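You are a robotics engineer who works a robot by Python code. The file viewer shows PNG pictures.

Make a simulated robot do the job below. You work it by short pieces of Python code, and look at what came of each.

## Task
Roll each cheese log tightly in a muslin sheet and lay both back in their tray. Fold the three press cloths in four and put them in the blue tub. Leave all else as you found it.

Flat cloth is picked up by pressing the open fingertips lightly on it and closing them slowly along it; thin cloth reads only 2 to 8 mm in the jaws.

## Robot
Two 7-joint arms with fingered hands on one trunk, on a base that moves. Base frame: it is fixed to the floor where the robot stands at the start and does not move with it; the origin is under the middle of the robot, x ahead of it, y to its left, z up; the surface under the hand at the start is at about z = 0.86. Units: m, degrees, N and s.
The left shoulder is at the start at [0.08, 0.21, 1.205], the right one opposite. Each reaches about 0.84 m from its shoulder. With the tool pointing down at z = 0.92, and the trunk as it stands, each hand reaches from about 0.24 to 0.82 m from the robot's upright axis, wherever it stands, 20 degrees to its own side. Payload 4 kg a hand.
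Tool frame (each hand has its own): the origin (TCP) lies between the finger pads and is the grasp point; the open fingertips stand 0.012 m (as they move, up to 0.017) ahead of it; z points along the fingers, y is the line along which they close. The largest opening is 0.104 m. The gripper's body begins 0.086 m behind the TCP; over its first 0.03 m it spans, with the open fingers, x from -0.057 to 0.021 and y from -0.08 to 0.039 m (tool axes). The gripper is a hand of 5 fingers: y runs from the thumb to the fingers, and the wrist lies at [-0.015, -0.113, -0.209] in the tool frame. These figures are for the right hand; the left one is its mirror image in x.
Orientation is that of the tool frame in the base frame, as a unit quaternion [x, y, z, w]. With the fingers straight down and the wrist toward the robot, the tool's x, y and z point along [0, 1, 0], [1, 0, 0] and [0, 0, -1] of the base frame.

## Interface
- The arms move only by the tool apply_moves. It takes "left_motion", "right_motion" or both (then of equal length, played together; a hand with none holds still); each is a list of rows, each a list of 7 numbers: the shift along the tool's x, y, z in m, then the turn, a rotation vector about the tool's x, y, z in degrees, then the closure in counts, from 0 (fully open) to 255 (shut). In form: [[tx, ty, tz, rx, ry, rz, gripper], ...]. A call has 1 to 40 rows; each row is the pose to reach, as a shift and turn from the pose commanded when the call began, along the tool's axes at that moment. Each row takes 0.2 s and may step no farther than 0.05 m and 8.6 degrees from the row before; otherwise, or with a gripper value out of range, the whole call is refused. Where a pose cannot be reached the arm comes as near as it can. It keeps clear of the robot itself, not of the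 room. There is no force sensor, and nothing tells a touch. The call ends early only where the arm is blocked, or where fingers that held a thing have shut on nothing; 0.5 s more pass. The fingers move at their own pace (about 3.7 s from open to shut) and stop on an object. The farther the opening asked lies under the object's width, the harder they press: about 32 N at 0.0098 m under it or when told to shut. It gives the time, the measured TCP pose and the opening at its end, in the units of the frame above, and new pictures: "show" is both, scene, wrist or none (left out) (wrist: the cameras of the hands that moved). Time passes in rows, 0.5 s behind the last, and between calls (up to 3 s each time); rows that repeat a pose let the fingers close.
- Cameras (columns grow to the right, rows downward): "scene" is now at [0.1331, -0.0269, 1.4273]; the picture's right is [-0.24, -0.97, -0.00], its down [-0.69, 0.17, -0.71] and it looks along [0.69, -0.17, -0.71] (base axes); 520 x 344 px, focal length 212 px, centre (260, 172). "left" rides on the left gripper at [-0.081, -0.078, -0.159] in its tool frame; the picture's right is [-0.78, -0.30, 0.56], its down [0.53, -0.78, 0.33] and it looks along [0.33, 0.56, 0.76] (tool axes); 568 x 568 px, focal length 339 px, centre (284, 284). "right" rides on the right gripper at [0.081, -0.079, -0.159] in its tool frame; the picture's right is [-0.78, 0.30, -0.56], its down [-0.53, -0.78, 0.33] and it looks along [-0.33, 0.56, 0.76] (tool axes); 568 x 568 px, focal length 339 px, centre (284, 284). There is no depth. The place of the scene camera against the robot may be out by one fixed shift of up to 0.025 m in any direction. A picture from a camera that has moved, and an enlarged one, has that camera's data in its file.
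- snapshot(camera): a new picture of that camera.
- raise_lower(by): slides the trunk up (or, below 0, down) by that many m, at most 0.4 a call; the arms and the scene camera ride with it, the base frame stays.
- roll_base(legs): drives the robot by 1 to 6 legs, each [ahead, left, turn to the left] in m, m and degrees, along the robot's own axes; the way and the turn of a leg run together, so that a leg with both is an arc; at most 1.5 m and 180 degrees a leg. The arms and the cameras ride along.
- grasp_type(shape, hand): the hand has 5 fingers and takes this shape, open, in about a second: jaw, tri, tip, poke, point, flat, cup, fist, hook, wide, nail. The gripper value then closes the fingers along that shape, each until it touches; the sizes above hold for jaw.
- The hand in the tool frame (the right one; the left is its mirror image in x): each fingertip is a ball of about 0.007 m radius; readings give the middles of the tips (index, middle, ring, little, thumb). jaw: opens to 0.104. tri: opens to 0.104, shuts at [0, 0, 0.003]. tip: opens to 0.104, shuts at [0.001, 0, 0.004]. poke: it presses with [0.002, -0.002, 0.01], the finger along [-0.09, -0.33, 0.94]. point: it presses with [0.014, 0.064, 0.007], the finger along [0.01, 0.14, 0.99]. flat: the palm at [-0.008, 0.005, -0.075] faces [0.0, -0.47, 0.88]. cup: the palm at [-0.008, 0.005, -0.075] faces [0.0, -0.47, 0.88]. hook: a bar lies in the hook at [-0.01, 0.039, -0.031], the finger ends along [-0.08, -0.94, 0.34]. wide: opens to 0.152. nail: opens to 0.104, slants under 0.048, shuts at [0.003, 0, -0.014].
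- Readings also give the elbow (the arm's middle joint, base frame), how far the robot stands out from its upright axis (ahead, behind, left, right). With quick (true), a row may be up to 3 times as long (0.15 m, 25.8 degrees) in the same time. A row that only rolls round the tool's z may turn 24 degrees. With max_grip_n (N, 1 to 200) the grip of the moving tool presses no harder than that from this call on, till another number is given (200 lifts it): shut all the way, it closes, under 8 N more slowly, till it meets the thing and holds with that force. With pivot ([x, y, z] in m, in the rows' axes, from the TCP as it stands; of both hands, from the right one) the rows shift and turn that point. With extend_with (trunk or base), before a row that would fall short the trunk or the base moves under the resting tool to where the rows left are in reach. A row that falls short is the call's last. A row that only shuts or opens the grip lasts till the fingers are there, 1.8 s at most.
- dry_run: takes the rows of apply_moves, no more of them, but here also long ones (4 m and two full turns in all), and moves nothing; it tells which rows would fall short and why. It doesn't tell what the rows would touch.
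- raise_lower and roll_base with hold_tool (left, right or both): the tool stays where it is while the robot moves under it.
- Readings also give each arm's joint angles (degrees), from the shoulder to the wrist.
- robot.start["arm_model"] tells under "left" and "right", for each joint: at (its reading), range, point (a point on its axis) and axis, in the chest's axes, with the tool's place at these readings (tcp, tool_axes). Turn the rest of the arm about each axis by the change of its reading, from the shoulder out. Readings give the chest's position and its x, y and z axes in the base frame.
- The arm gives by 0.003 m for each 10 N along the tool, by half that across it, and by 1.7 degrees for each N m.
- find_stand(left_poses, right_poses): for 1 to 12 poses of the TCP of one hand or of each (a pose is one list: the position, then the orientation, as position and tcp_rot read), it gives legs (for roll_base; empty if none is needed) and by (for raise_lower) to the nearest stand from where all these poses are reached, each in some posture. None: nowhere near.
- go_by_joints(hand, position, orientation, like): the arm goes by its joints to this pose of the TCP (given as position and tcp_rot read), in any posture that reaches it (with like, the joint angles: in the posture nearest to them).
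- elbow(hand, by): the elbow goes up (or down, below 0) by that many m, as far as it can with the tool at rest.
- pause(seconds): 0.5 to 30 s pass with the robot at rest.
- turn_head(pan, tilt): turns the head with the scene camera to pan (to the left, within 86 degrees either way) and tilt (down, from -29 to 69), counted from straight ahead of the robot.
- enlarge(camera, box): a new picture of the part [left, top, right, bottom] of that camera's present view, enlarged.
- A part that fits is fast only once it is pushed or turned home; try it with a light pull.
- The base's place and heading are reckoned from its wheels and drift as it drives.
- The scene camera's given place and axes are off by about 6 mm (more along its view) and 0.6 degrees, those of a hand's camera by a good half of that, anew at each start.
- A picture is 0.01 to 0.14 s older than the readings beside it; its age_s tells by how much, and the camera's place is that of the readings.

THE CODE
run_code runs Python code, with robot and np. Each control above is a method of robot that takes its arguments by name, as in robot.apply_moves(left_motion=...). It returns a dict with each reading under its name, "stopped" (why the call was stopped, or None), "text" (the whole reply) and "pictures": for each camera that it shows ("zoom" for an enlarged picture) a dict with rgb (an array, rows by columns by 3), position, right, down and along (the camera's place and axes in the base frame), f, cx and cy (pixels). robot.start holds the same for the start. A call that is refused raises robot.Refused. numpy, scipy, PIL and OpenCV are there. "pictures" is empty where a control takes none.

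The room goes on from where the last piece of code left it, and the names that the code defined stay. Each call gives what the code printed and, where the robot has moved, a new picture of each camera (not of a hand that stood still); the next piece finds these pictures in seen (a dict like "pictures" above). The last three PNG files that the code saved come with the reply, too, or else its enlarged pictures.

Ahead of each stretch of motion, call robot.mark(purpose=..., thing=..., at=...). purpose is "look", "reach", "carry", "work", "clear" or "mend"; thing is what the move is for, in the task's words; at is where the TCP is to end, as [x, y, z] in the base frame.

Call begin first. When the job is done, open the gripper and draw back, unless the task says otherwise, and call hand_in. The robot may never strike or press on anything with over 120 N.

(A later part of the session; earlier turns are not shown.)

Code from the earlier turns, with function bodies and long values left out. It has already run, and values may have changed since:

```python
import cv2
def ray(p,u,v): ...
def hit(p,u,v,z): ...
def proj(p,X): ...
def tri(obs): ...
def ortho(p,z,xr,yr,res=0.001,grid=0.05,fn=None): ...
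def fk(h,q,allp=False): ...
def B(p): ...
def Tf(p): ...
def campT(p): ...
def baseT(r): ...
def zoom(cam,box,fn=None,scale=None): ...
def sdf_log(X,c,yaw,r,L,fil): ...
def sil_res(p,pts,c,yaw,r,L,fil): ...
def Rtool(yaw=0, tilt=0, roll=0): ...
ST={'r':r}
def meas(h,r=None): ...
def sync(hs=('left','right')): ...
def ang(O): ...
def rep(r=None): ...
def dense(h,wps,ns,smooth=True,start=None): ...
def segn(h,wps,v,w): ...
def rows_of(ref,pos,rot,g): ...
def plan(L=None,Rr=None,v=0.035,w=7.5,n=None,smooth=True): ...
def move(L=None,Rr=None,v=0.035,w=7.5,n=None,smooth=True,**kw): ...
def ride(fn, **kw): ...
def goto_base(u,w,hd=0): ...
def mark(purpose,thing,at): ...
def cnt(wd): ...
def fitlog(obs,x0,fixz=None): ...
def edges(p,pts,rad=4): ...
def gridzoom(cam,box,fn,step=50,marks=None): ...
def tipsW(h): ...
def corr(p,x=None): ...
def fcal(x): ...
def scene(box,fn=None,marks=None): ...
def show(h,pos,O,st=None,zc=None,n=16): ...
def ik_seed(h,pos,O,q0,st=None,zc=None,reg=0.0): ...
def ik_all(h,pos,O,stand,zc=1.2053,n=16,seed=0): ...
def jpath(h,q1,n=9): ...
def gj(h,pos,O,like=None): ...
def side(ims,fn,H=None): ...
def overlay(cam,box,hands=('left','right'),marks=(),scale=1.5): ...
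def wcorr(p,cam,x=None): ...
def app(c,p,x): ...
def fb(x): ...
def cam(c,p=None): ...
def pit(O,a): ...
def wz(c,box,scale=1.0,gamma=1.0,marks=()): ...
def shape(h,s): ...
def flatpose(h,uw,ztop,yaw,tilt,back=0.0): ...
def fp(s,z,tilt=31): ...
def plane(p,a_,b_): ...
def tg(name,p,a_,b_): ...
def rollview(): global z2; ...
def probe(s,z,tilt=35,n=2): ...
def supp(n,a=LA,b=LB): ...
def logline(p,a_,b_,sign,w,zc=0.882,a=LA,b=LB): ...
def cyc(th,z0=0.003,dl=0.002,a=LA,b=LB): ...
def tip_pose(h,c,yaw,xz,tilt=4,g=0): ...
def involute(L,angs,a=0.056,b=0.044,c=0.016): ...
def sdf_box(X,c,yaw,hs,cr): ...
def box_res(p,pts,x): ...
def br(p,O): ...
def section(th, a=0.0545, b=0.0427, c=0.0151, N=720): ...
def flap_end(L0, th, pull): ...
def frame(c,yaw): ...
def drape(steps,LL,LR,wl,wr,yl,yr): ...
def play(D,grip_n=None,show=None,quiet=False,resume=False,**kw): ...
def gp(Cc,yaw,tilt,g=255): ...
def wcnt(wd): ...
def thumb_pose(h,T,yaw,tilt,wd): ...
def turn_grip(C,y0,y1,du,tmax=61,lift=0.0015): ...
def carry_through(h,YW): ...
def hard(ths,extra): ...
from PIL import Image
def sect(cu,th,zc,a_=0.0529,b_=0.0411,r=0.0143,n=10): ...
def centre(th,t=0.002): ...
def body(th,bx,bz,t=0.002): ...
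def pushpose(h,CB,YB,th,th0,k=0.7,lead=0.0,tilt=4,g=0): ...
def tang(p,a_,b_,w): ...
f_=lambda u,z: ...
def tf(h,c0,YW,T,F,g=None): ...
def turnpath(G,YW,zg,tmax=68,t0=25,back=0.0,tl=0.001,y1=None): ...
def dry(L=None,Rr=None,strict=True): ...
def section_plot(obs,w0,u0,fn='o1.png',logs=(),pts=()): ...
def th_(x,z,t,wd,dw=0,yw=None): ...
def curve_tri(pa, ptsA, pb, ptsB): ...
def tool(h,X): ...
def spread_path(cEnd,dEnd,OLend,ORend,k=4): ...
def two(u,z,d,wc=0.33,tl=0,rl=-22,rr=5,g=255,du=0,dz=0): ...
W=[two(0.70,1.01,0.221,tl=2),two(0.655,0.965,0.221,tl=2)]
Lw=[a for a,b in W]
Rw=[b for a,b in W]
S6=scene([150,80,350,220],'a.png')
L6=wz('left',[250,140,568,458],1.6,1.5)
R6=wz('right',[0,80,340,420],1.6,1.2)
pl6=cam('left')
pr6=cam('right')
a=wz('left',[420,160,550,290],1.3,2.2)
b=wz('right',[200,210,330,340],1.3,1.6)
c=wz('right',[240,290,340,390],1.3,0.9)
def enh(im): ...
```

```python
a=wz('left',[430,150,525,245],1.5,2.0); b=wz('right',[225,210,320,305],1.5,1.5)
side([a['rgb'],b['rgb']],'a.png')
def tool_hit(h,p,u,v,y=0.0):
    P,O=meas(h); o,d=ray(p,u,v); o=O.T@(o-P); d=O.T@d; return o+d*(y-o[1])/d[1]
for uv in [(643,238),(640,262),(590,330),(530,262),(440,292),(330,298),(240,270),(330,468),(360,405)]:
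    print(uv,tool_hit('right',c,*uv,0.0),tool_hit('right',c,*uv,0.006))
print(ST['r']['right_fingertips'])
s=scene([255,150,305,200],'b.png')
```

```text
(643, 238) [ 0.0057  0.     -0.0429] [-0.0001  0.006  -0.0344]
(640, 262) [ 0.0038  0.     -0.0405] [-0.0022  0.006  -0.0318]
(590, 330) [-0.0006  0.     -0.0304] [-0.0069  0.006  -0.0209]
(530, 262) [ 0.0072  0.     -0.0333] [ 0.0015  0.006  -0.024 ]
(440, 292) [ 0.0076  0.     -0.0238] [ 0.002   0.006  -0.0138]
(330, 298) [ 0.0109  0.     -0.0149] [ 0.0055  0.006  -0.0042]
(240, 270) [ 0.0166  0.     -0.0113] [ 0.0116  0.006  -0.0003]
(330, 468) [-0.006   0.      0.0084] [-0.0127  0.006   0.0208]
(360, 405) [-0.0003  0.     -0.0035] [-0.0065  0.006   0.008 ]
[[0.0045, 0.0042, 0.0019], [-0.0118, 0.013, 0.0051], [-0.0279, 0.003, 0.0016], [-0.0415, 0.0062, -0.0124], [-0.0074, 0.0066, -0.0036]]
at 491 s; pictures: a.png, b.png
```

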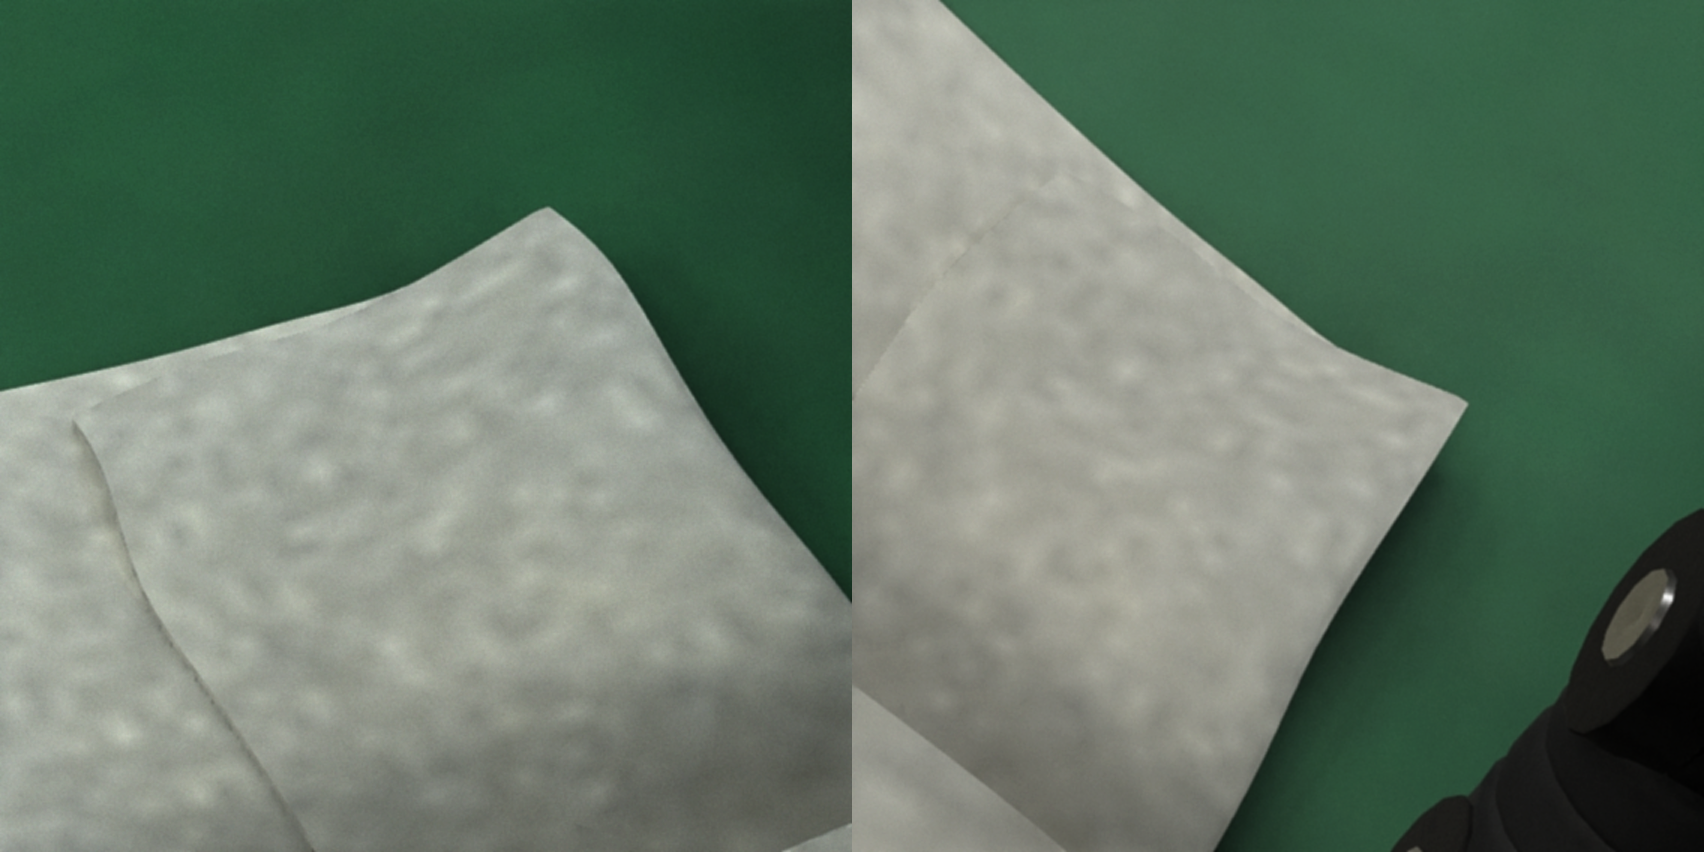

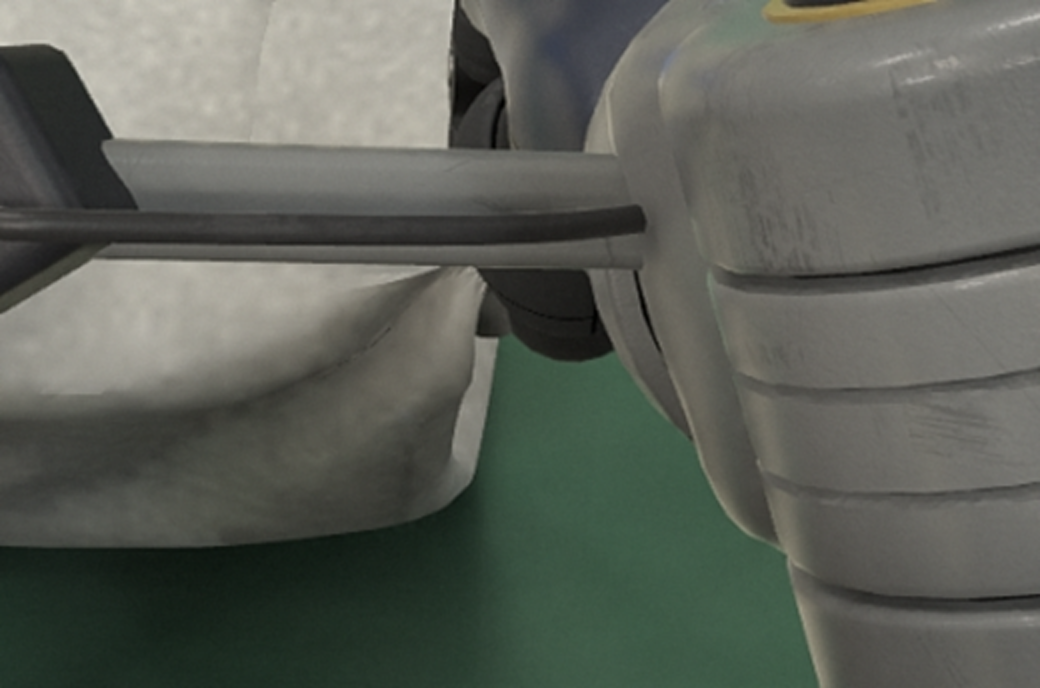

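```python
print(ST['r']['left_fingertips'])
W=[two(0.72,1.06,0.228,tl=2,rr=10),two(0.80,1.185,0.237,tl=0,rr=15)]
W=[(a,(b[0],Rtool(y,0,r),255)) for (a,b),y,r in zip(W,(-8,-20),(10,15))]
Lw=[a for a,b in W];Rw=[b for a,b in W]
dry(Lw,Rw)
mark('mend','white press cloth (side folded over)',Lw[-1][0])
move(Lw,Rw,n=[5,6])
S7=scene([130,20,370,200],'a.png')
```

```text
[[-0.005, 0.002, 0.0046], [0.0103, 0.0022, 0.0034], [0.0271, 0.0004, -0.0004], [0.0422, 0.0023, -0.012], [0.0029, -0.0046, 0.0032]]
every row is in reach
t=494.0 stopped: None base [0.3012 0.2609 0.9   ] chest z 1.206
  left [0.8002 0.4478 1.1864] ytr [  0.1   0.  -22.3] err mm [ 0.2 -0.7  1.4] w 0.0000 elbow [0.5  0.74 1.25] q [ 61 100 -61 100  94 -76  50]
  right [0.8    0.2126 1.1849] ytr [-19.8  -0.1  14.9] err mm [-0.   1.1 -0.1] w 0.0010 elbow [ 0.64 -0.09  1.28] q [  27  106  -64   98   71 -101   93]
at 494 s; pictures: scene, right, left, a.png
```

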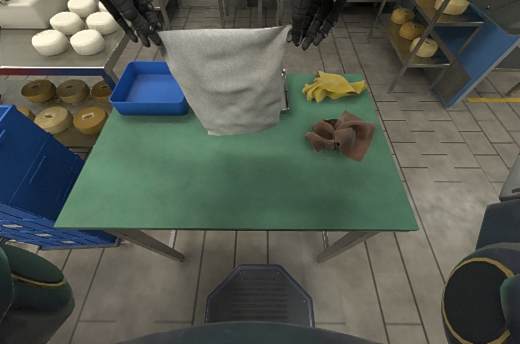

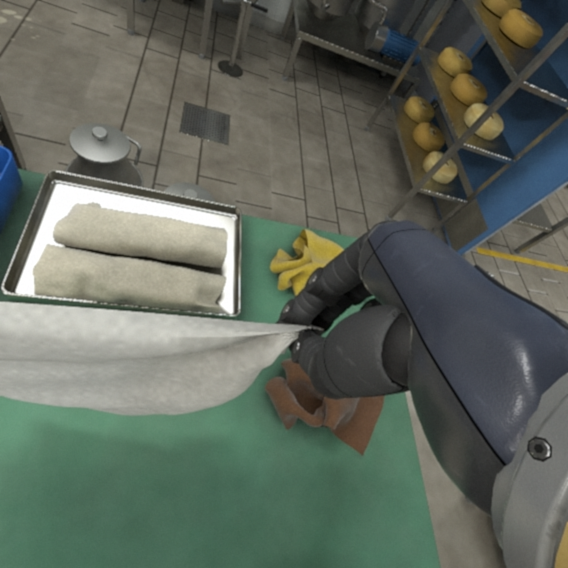

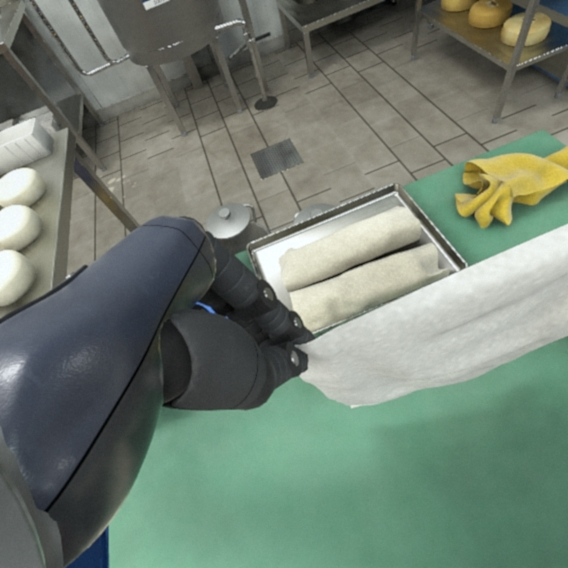

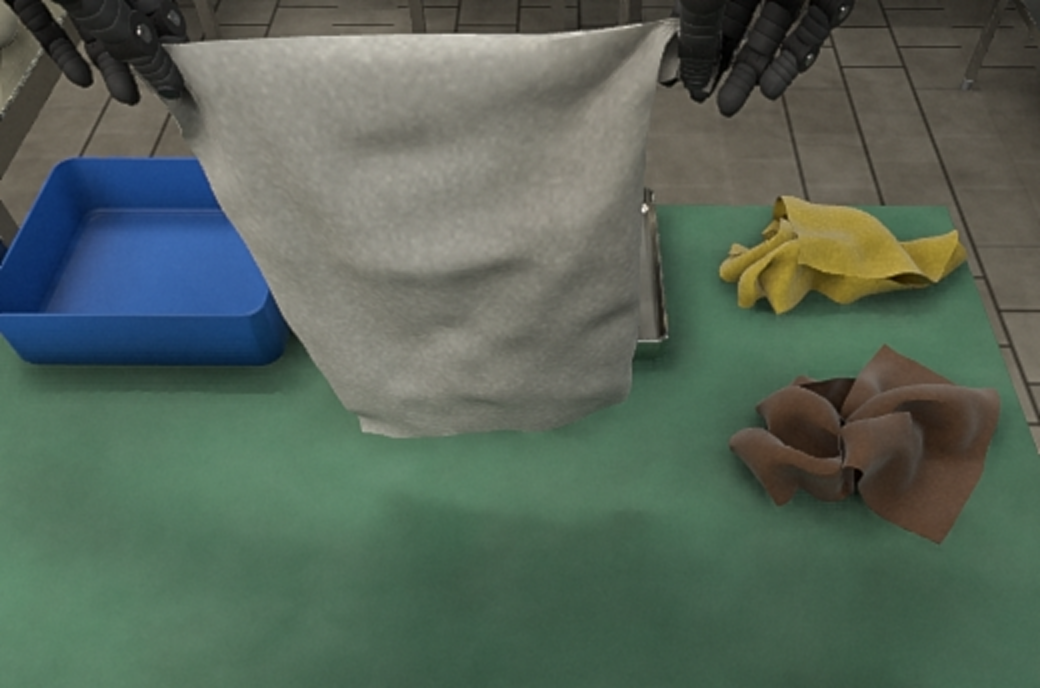

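```python
c=wz('right',[230,280,340,390],1.3,0.9); s=scene([265,10,315,60]); s2=scene([230,85,300,140])
side([c['rgb'],s['rgb']],'a.png',700); Image.fromarray(s2['rgb']).save('b.png')
print(ST['r']['right_fingertips'],ST['r']['left_fingertips'])
```

```text
[[0.0045, 0.0042, 0.0019], [-0.0118, 0.013, 0.0051], [-0.0279, 0.003, 0.0016], [-0.0415, 0.0062, -0.0124], [-0.0074, 0.0066, -0.0036]] [[-0.005, 0.002, 0.0046], [0.0103, 0.0022, 0.0034], [0.0271, 0.0004, -0.0004], [0.0422, 0.0023, -0.012], [0.0029, -0.0046, 0.0032]]
at 496 s; pictures: a.png, b.png
```

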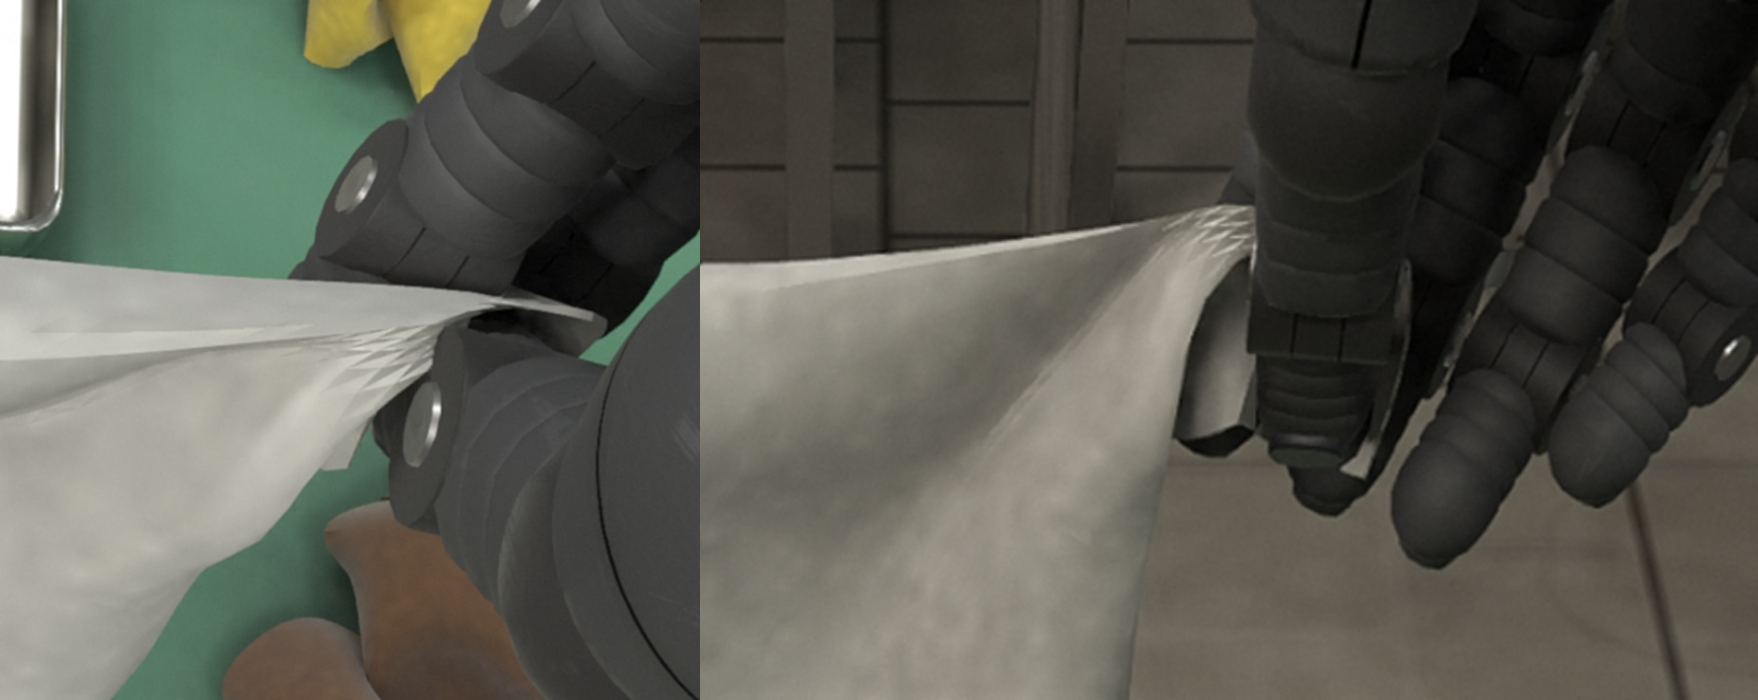

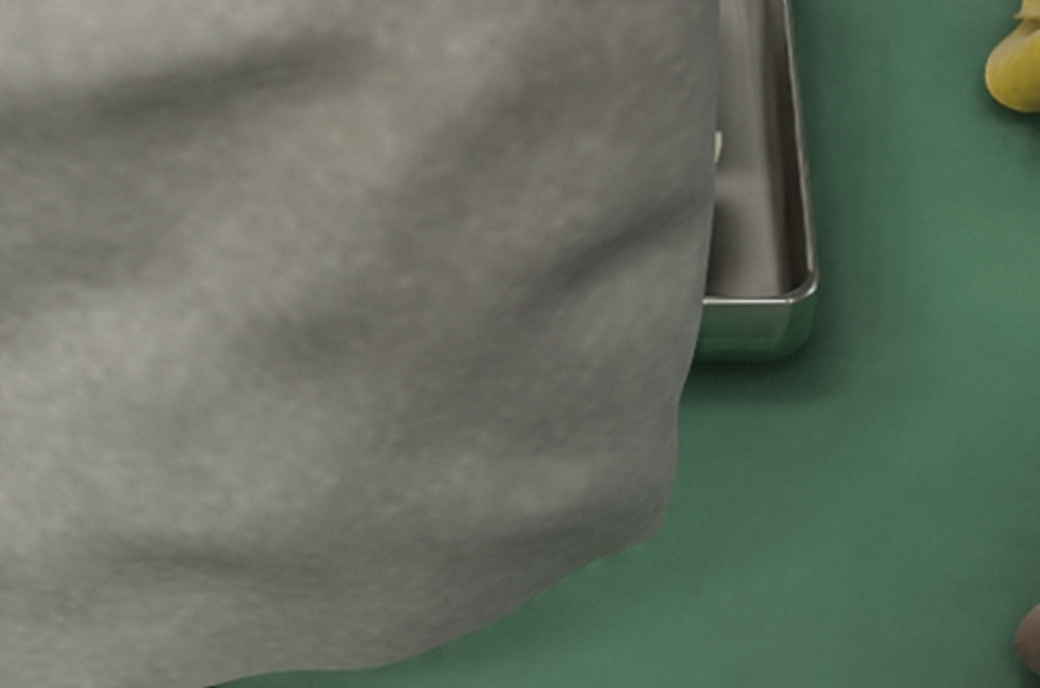

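```python
ORp=Rtool(20,0,72)
Lw=[(np.array([0.785,0.425,1.245]),Rtool(0,5,-10),255),(np.array([0.765,0.385,1.285]),Rtool(0,10,0),255),(np.array([0.765,0.385,1.29]),Rtool(0,10,0),255),(np.array([0.76,0.385,1.29]),Rtool(0,10,0),255)]
Rw=[(np.array([0.785,0.235,1.135]),Rtool(-5,0,35),255),(np.array([0.77,0.275,1.10]),Rtool(8,0,55),255),(np.array([0.77,0.275,1.095]),Rtool(10,0,57),wcnt(0.03)),(np.array([0.775,0.20,1.07]),ORp,wcnt(0.03))]
dry(Lw,Rw)
mark('mend','white press cloth (corner taken anew)',Rw[-1][0])
move(Lw,Rw,n=[4,4,7,5])
S8=scene([170,10,340,180],'a.png'); R8=wz('right',[0,0,568,568],1.6); Image.fromarray(R8['rgb']).save('b.png')
```

```text
left hand would fall short: row 4 (row 4: the arm would meet the robot's body; short by 0.005 m and 0.0 degrees; the last pose is in reach with the trunk moved by 0.05 m; with extend_with the robot looks for a place from which the rows are in reach)
Traceback (most recent call last):
  File "code212", line 5, in <module>
    dry(Lw,Rw)
    ~~~^^^^^^^
  File "code161", line 9, in dry
    if strict and 'every row is in reach' not in r['text']: raise RuntimeError('dry run short')
                                                            ^^^^^^^^^^^^^^^^^^^^^^^^^^^^^^^^^^^
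RuntimeError: dry run short
at 496 s; pictures: scene
```

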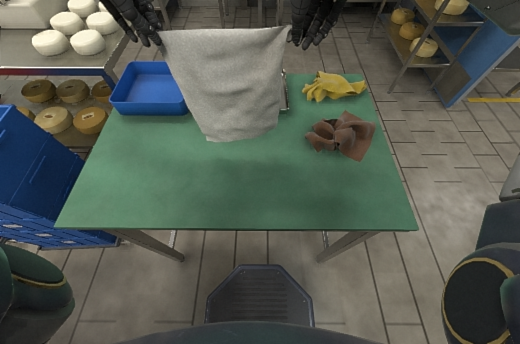

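```python
OLt=Rtool(-25,18,0)
Lw=[(np.array([0.785,0.42,1.245]),Rtool(-10,8,-12),255),(np.array([0.77,0.375,1.285]),Rtool(-22,16,-2),255),(np.array([0.77,0.372,1.288]),OLt,255),(np.array([0.77,0.37,1.29]),OLt,255)]
Rw=[(np.array([0.785,0.23,1.135]),Rtool(-5,0,35),255),(np.array([0.77,0.265,1.10]),Rtool(8,0,55),255),(np.array([0.77,0.265,1.095]),Rtool(10,0,57),wcnt(0.03)),(np.array([0.775,0.19,1.07]),ORp,wcnt(0.03))]
dry(Lw,Rw)
mark('mend','white press cloth (corner taken anew)',Rw[-1][0])
move(Lw,Rw,n=[4,4,7,5])
S8=scene([170,10,340,180],'a.png'); R8=wz('right',[0,0,568,568],1.6); Image.fromarray(R8['rgb']).save('b.png')
```

```text
every row is in reach
t=501.6 stopped: None base [0.3012 0.2609 0.9   ] chest z 1.206
  left [0.7693 0.3701 1.2904] ytr [-24.8  18.   -0.1] err mm [-0.7  0.1  0.4] w 0.0000 elbow [0.59 0.68 1.26] q [ 42 103 -40 102  80 -92  36]
  right [0.7753 0.1899 1.07  ] ytr [19.6 -0.5 72. ] err mm [ 0.3 -0.1  0. ] w 0.0292 elbow [ 0.48 -0.14  1.  ] q [ 58  47 -64  95 105 -64  23]
at 502 s; pictures: scene, right, left, a.png, b.png
```

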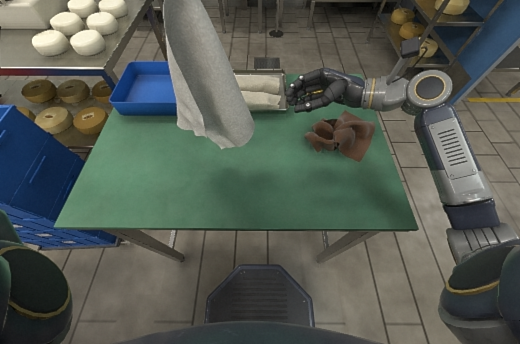

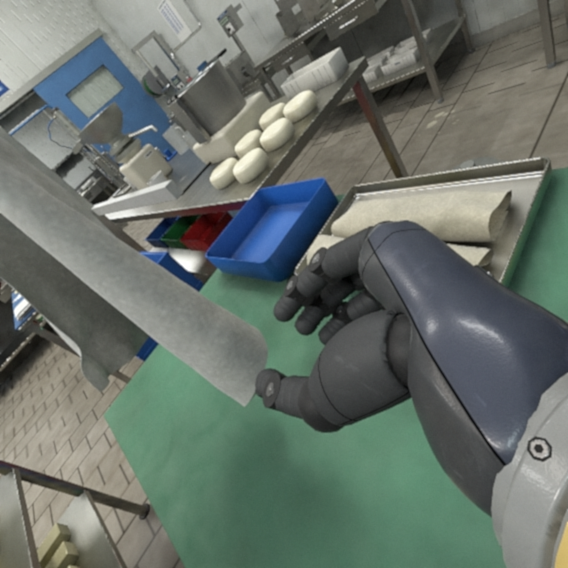

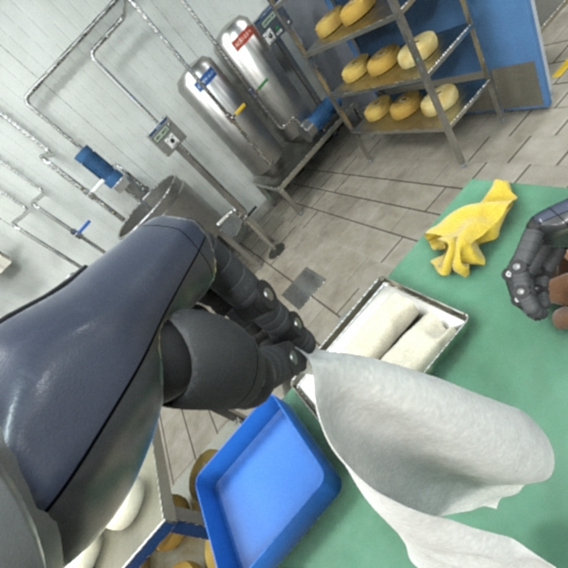

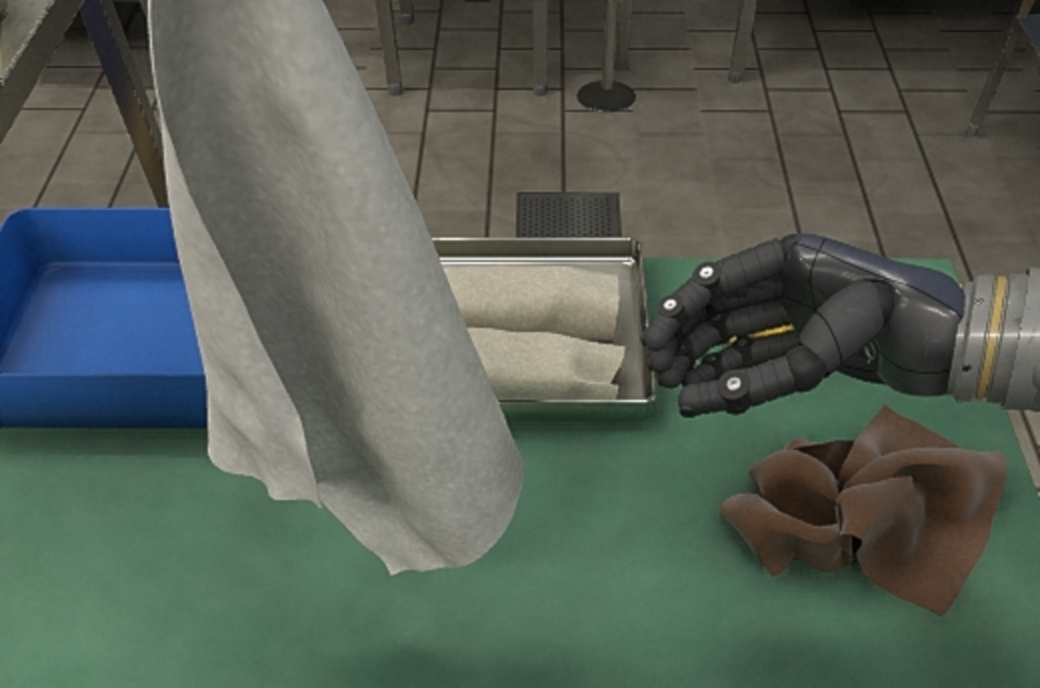

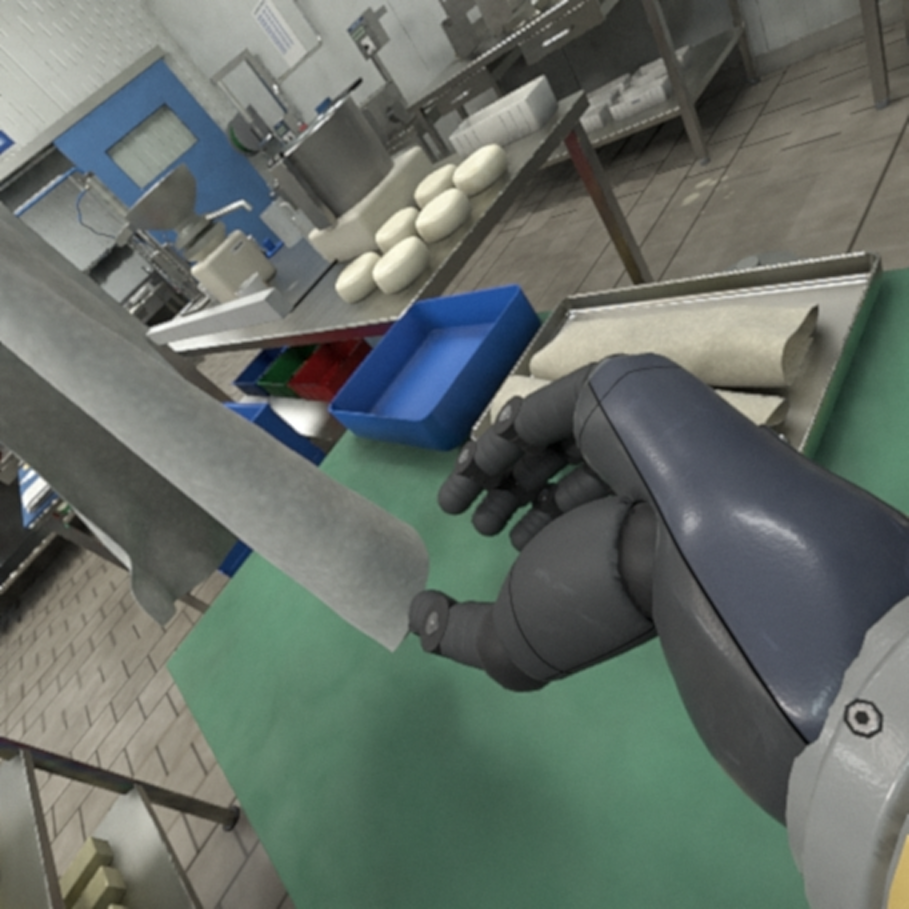

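```python
R8z=wz('right',[0,240,200,440],1.4,0.9); S8z=scene([165,70,235,160]); L8=wz('left',[290,320,568,568],1.4,1.3)
Image.fromarray(R8z['rgb']).save('a.png'); Image.fromarray(S8z['rgb']).save('b.png'); Image.fromarray(L8['rgb']).save('c.png')
print(tri([(R8,165,622),(S8,318,503)]),tri([(R8,392,650),(S8,440,570)]),tri([(R8,392,650),(S8,392,573)]))
```

```text
(array([0.6788, 0.3706, 1.0669]), [array([-1.5, -7.6]), array([4. , 8.2])]) (array([0.731 , 0.3293, 0.9462]), [array([0.1, 0.4]), array([-0.2, -0.3])]) (array([0.7345, 0.3593, 0.9269]), [array([-2.5, -9.7]), array([5.6, 8.9])])
at 505 s; pictures: a.png, b.png, c.png
```

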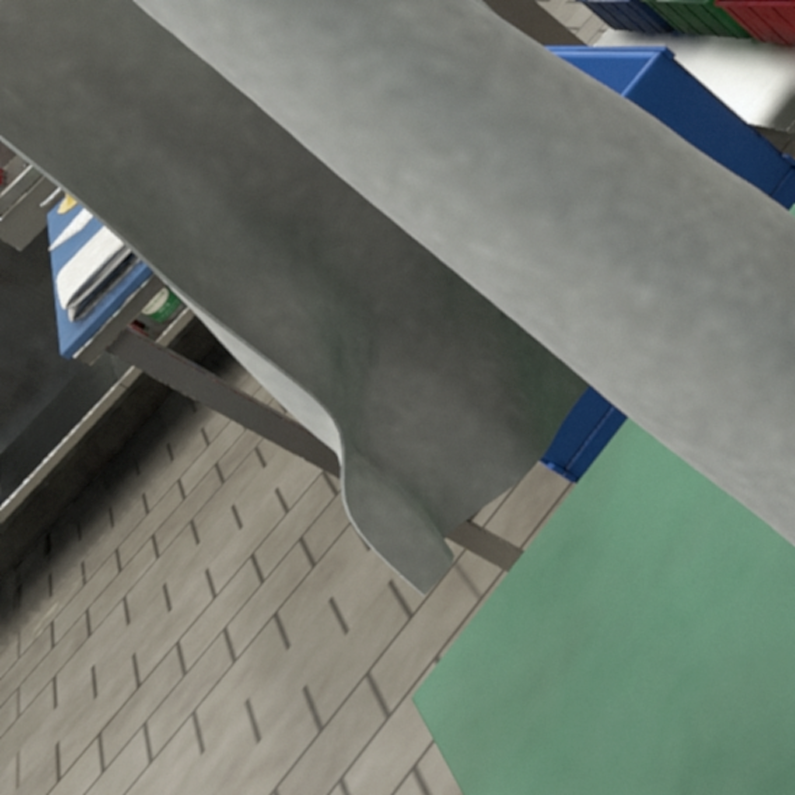

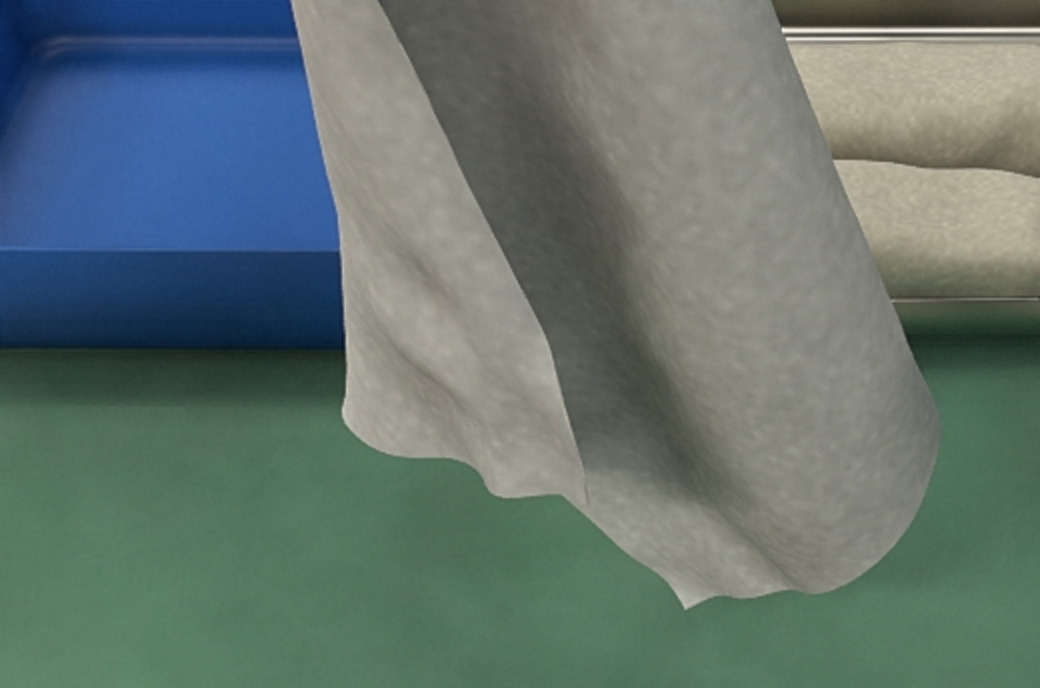

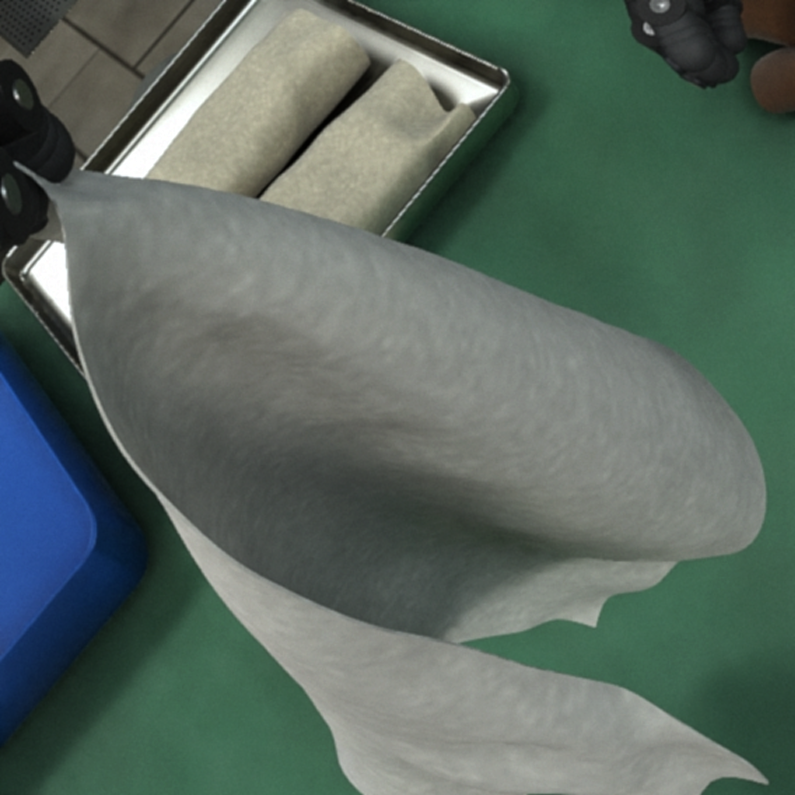

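```python
t0=tri([(R8z,426,595),(S8z,587,503),(L8,768,783)]); print(t0)
print(tri([(S8z,587,503),(L8,768,783)]),tri([(R8z,426,595),(L8,768,783)]))
print('edge'); E1=curve_tri(S8z,[(570,430),(550,345),(510,255),(460,160)],R8z,[(426,595),(385,560),(345,510),(341,450),(325,405),(270,355),(200,305),(150,260),(0,135)])
print('edge L'); E1=curve_tri(S8z,[(570,430),(550,345),(510,255),(460,160)],L8,[(768,783),(700,735),(628,688),(540,668),(450,640),(350,618),(250,570),(160,495)])
print('hem'); E2=curve_tri(S8z,[(540,495),(497,496),(470,465),(400,456)],R8z,[(426,595),(455,562),(445,538),(500,500),(540,462),(590,385)])
```

```text
(array([0.6775, 0.3642, 1.0649]), [array([-10.,  -3.]), array([ 5.2, 13.4]), array([-14.7, -11.6])])
(array([0.6733, 0.3631, 1.0752]), [array([-1. ,  0.4]), array([ 0.4, -1.4])]) (array([0.6763, 0.3642, 1.0623]), [array([-3.6,  6.8]), array([-7.7, -5.2])])
edge
(570, 430) [0.6852 0.3658 1.0888] err 0.2 [345. 509.]
(550, 345) [0.6991 0.3694 1.1034] err 0.7 [329. 415.]
(510, 255) [0.7036 0.3739 1.1276] err 0.3 [237. 331.]
(460, 160) [0.7067 0.3794 1.1517] err 0.7 [135. 248.]
edge L
(570, 430) [0.6857 0.366  1.0882] err 0.2 [693. 730.]
(550, 345) [0.695  0.3682 1.1076] err 2.8 [628. 688.]
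(510, 255) [0.6763 0.3633 1.1525] err 0.2 [683. 724.]
(460, 160) [0.6957 0.375  1.1606] err 0.2 [539. 668.]
hem
(540, 495) [0.6875 0.38   1.0611] err 0.2 [446. 537.]
(497, 496) [0.6951 0.3951 1.0512] err 0.2 [487. 509.]
(470, 465) [0.713  0.4077 1.043 ] err 0.3 [547. 451.]
(400, 456) [0.7236 0.4322 1.034 ] err 0.3 [573. 411.]
at 505 s; pictures: none, as the robot has not moved
```

```python
ORp=Rtool(-6,0,72); OLt=Rtool(-5,18,0)
Lw=[(np.array([0.84,0.31,1.29]),OLt,255)]; Rw=[(np.array([0.75,0.205,1.095]),ORp,wcnt(0.03))]
dry(Lw,Rw)
mark('reach','white press cloth (second corner)',[0.757,0.285,1.075])
move(Lw,Rw,n=[8])
S9=scene([215,55,315,145],'a.png'); R9=wz('right',[100,220,340,460],1.5); Image.fromarray(R9['rgb']).save('b.png')
```

```text
every row is in reach
t=507.3 stopped: None base [0.3012 0.2609 1.    ] chest z 1.207
  left [0.8396 0.3104 1.2908] ytr [-5.1 18.3  0.2] err mm [-0.4  0.4  0.8] w 0.0000 elbow [0.63 0.6  1.3 ] q [ 22 110 -55  88  60 -97  54]
  right [0.7495 0.2045 1.0946] ytr [-6.1 -0.4 72.1] err mm [-0.5 -0.5 -0.4] w 0.0292 elbow [ 0.42 -0.13  0.97] q [ 74  37 -78 125  64 -50  64]
at 508 s; pictures: scene, right, left, a.png, b.png
```

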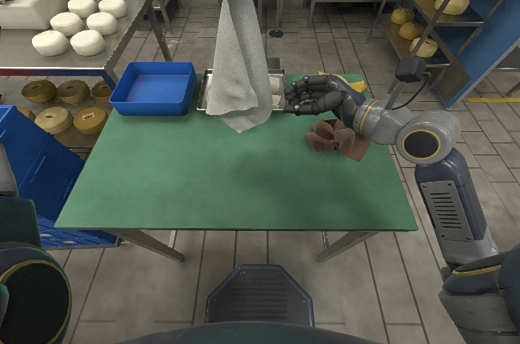

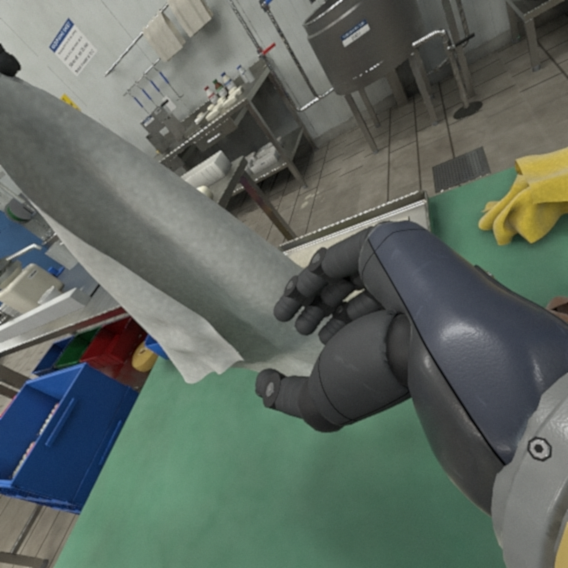

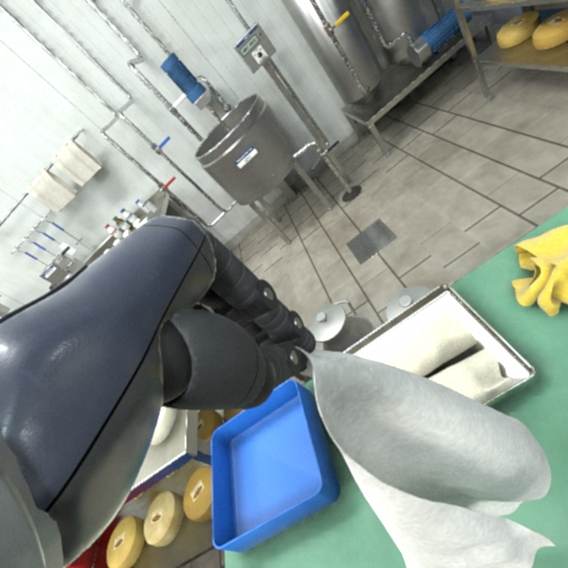

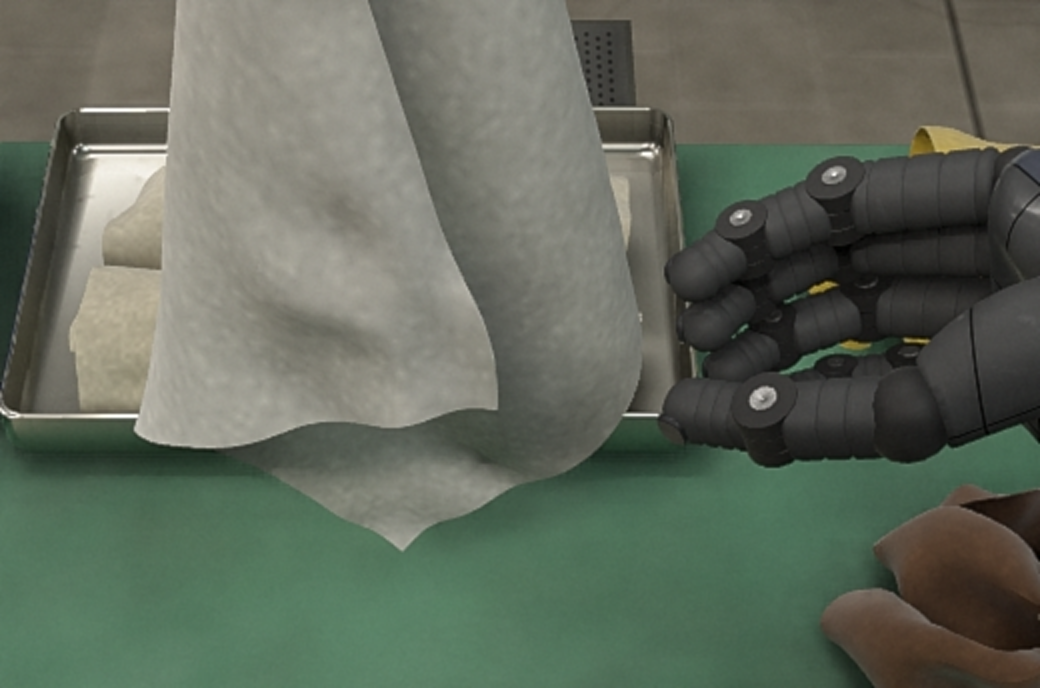

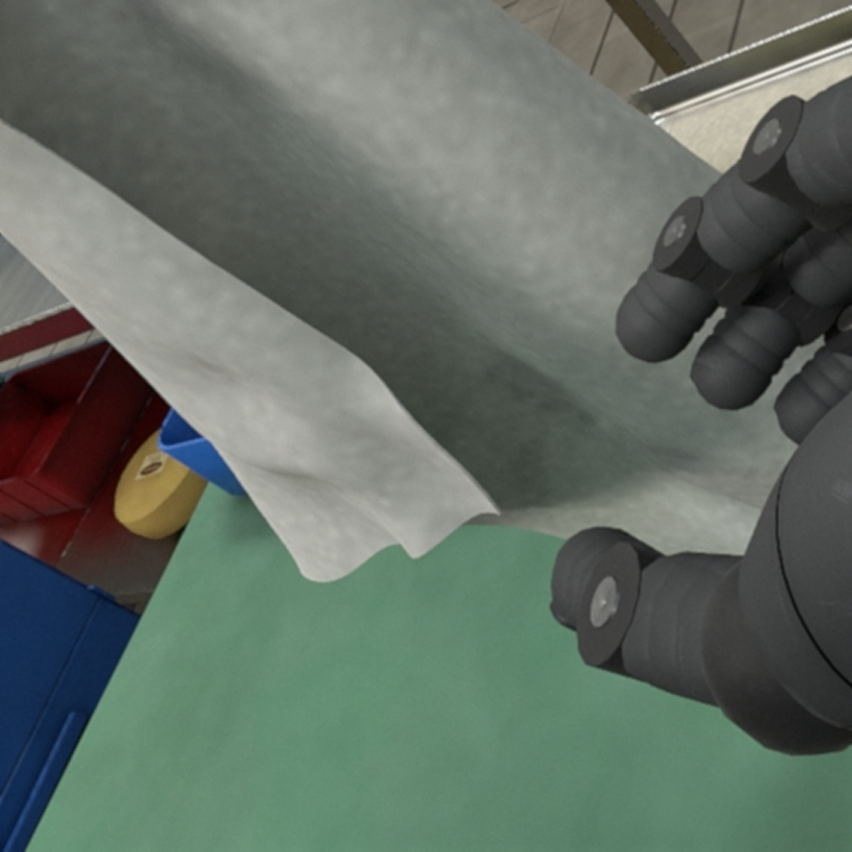

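```python
S9=scene([215,55,315,145]); R9=wz('right',[100,220,340,460],1.5); side([S9['rgb'],R9['rgb']],'a.png',688)
t0=tri([(R9,499,513),(S9,497,409)]); print(t0)
E1=curve_tri(S9,[(492,350),(475,300),(440,215)],R9,[(499,513),(440,445),(390,390),(365,360),(280,305),(150,215),(0,120)])
E2=curve_tri(S9,[(460,411),(420,425),(390,428)],R9,[(499,513),(470,518),(440,540),(415,558),(400,545),(370,556),(340,577)])
```

```text
(array([0.7555, 0.2616, 1.0703]), [array([2.4, 5.3]), array([-0.9, -4.2])])
(492, 350) [0.7599 0.2629 1.0856] err 0.4 [454. 461.]
(475, 300) [0.7655 0.2676 1.0975] err 0.8 [407. 409.]
(440, 215) [0.7725 0.2767 1.1184] err 0.5 [315. 327.]
(460, 411) [0.7432 0.2713 1.0795] err 0.0 [416. 557.]
(420, 425) [0.748  0.2827 1.0704] err 4.4 [415. 558.]
(390, 428) [0.7529 0.2914 1.0637] err 0.0 [417. 556.]
at 511 s; pictures: a.png
```

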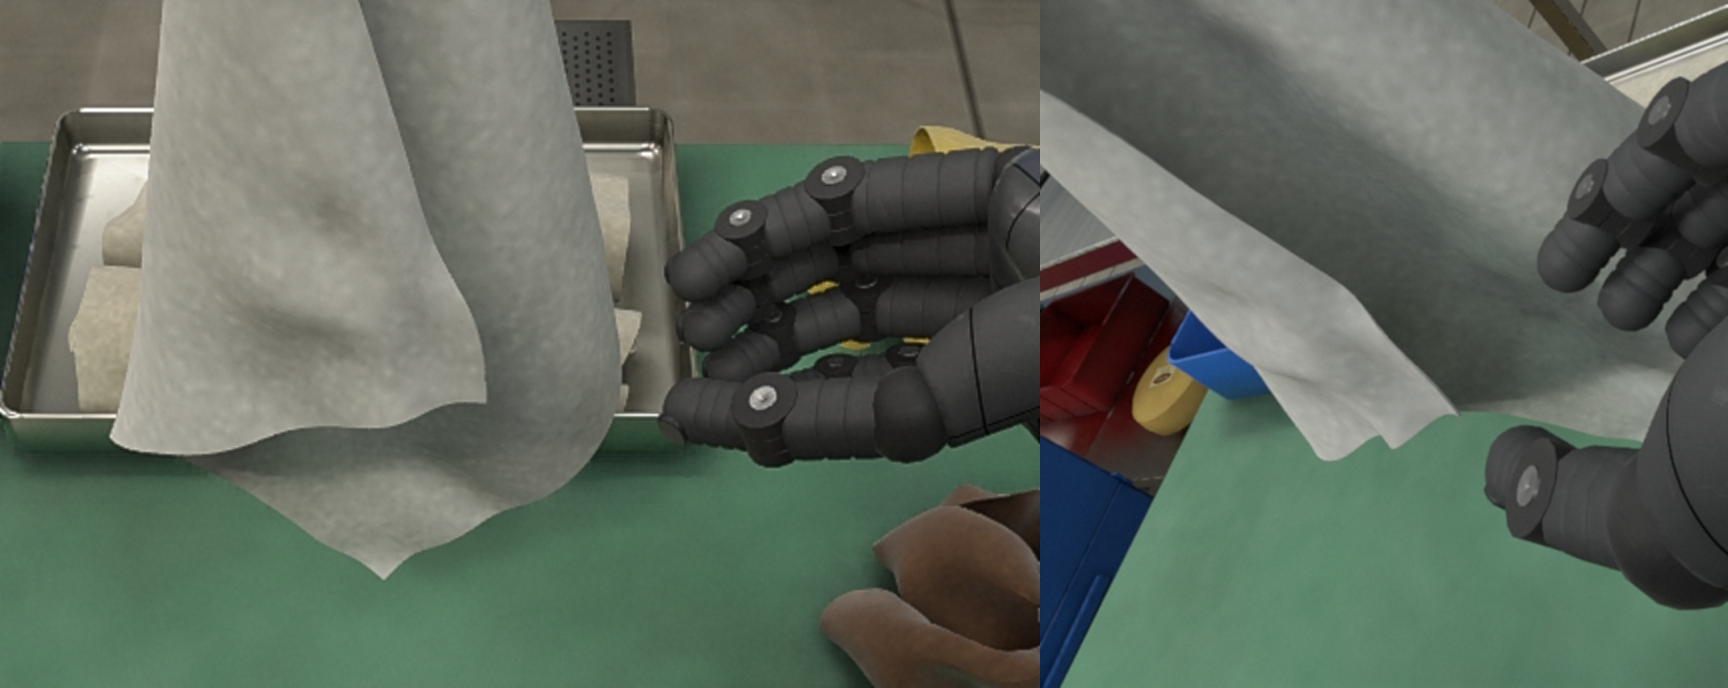

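```python
PR=np.array([0.760,0.278,1.081])-0.003*ORp[:,2]
mark('reach','white press cloth (second corner)',PR)
move(Rr=[(PR-0.03*ORp[:,2],ORp,wcnt(0.028)),(PR,ORp,wcnt(0.024))],n=[3,3])
S10=scene([235,70,305,130]); R10=wz('right',[170,260,350,440],1.5); side([S10['rgb'],R10['rgb']],'a.png',688)
```

```text
t=512.6 stopped: None base [0.3012 0.2609 0.9   ] chest z 1.206
  left [0.8396 0.3107 1.2905] ytr [-5.1 18.3  0.2] err mm [-0.4  0.7  0.5] w 0.0000 elbow [0.63 0.6  1.3 ] q [ 22 110 -55  88  60 -97  54]
  right [0.7596 0.2754 1.0815] ytr [-6.1 -0.4 72.1] err mm [-0.1  0.3 -0.4] w 0.0236 elbow [ 0.46 -0.09  0.95] q [ 56  34 -77 122  43 -48  77]
at 513 s; pictures: scene, right, a.png
```

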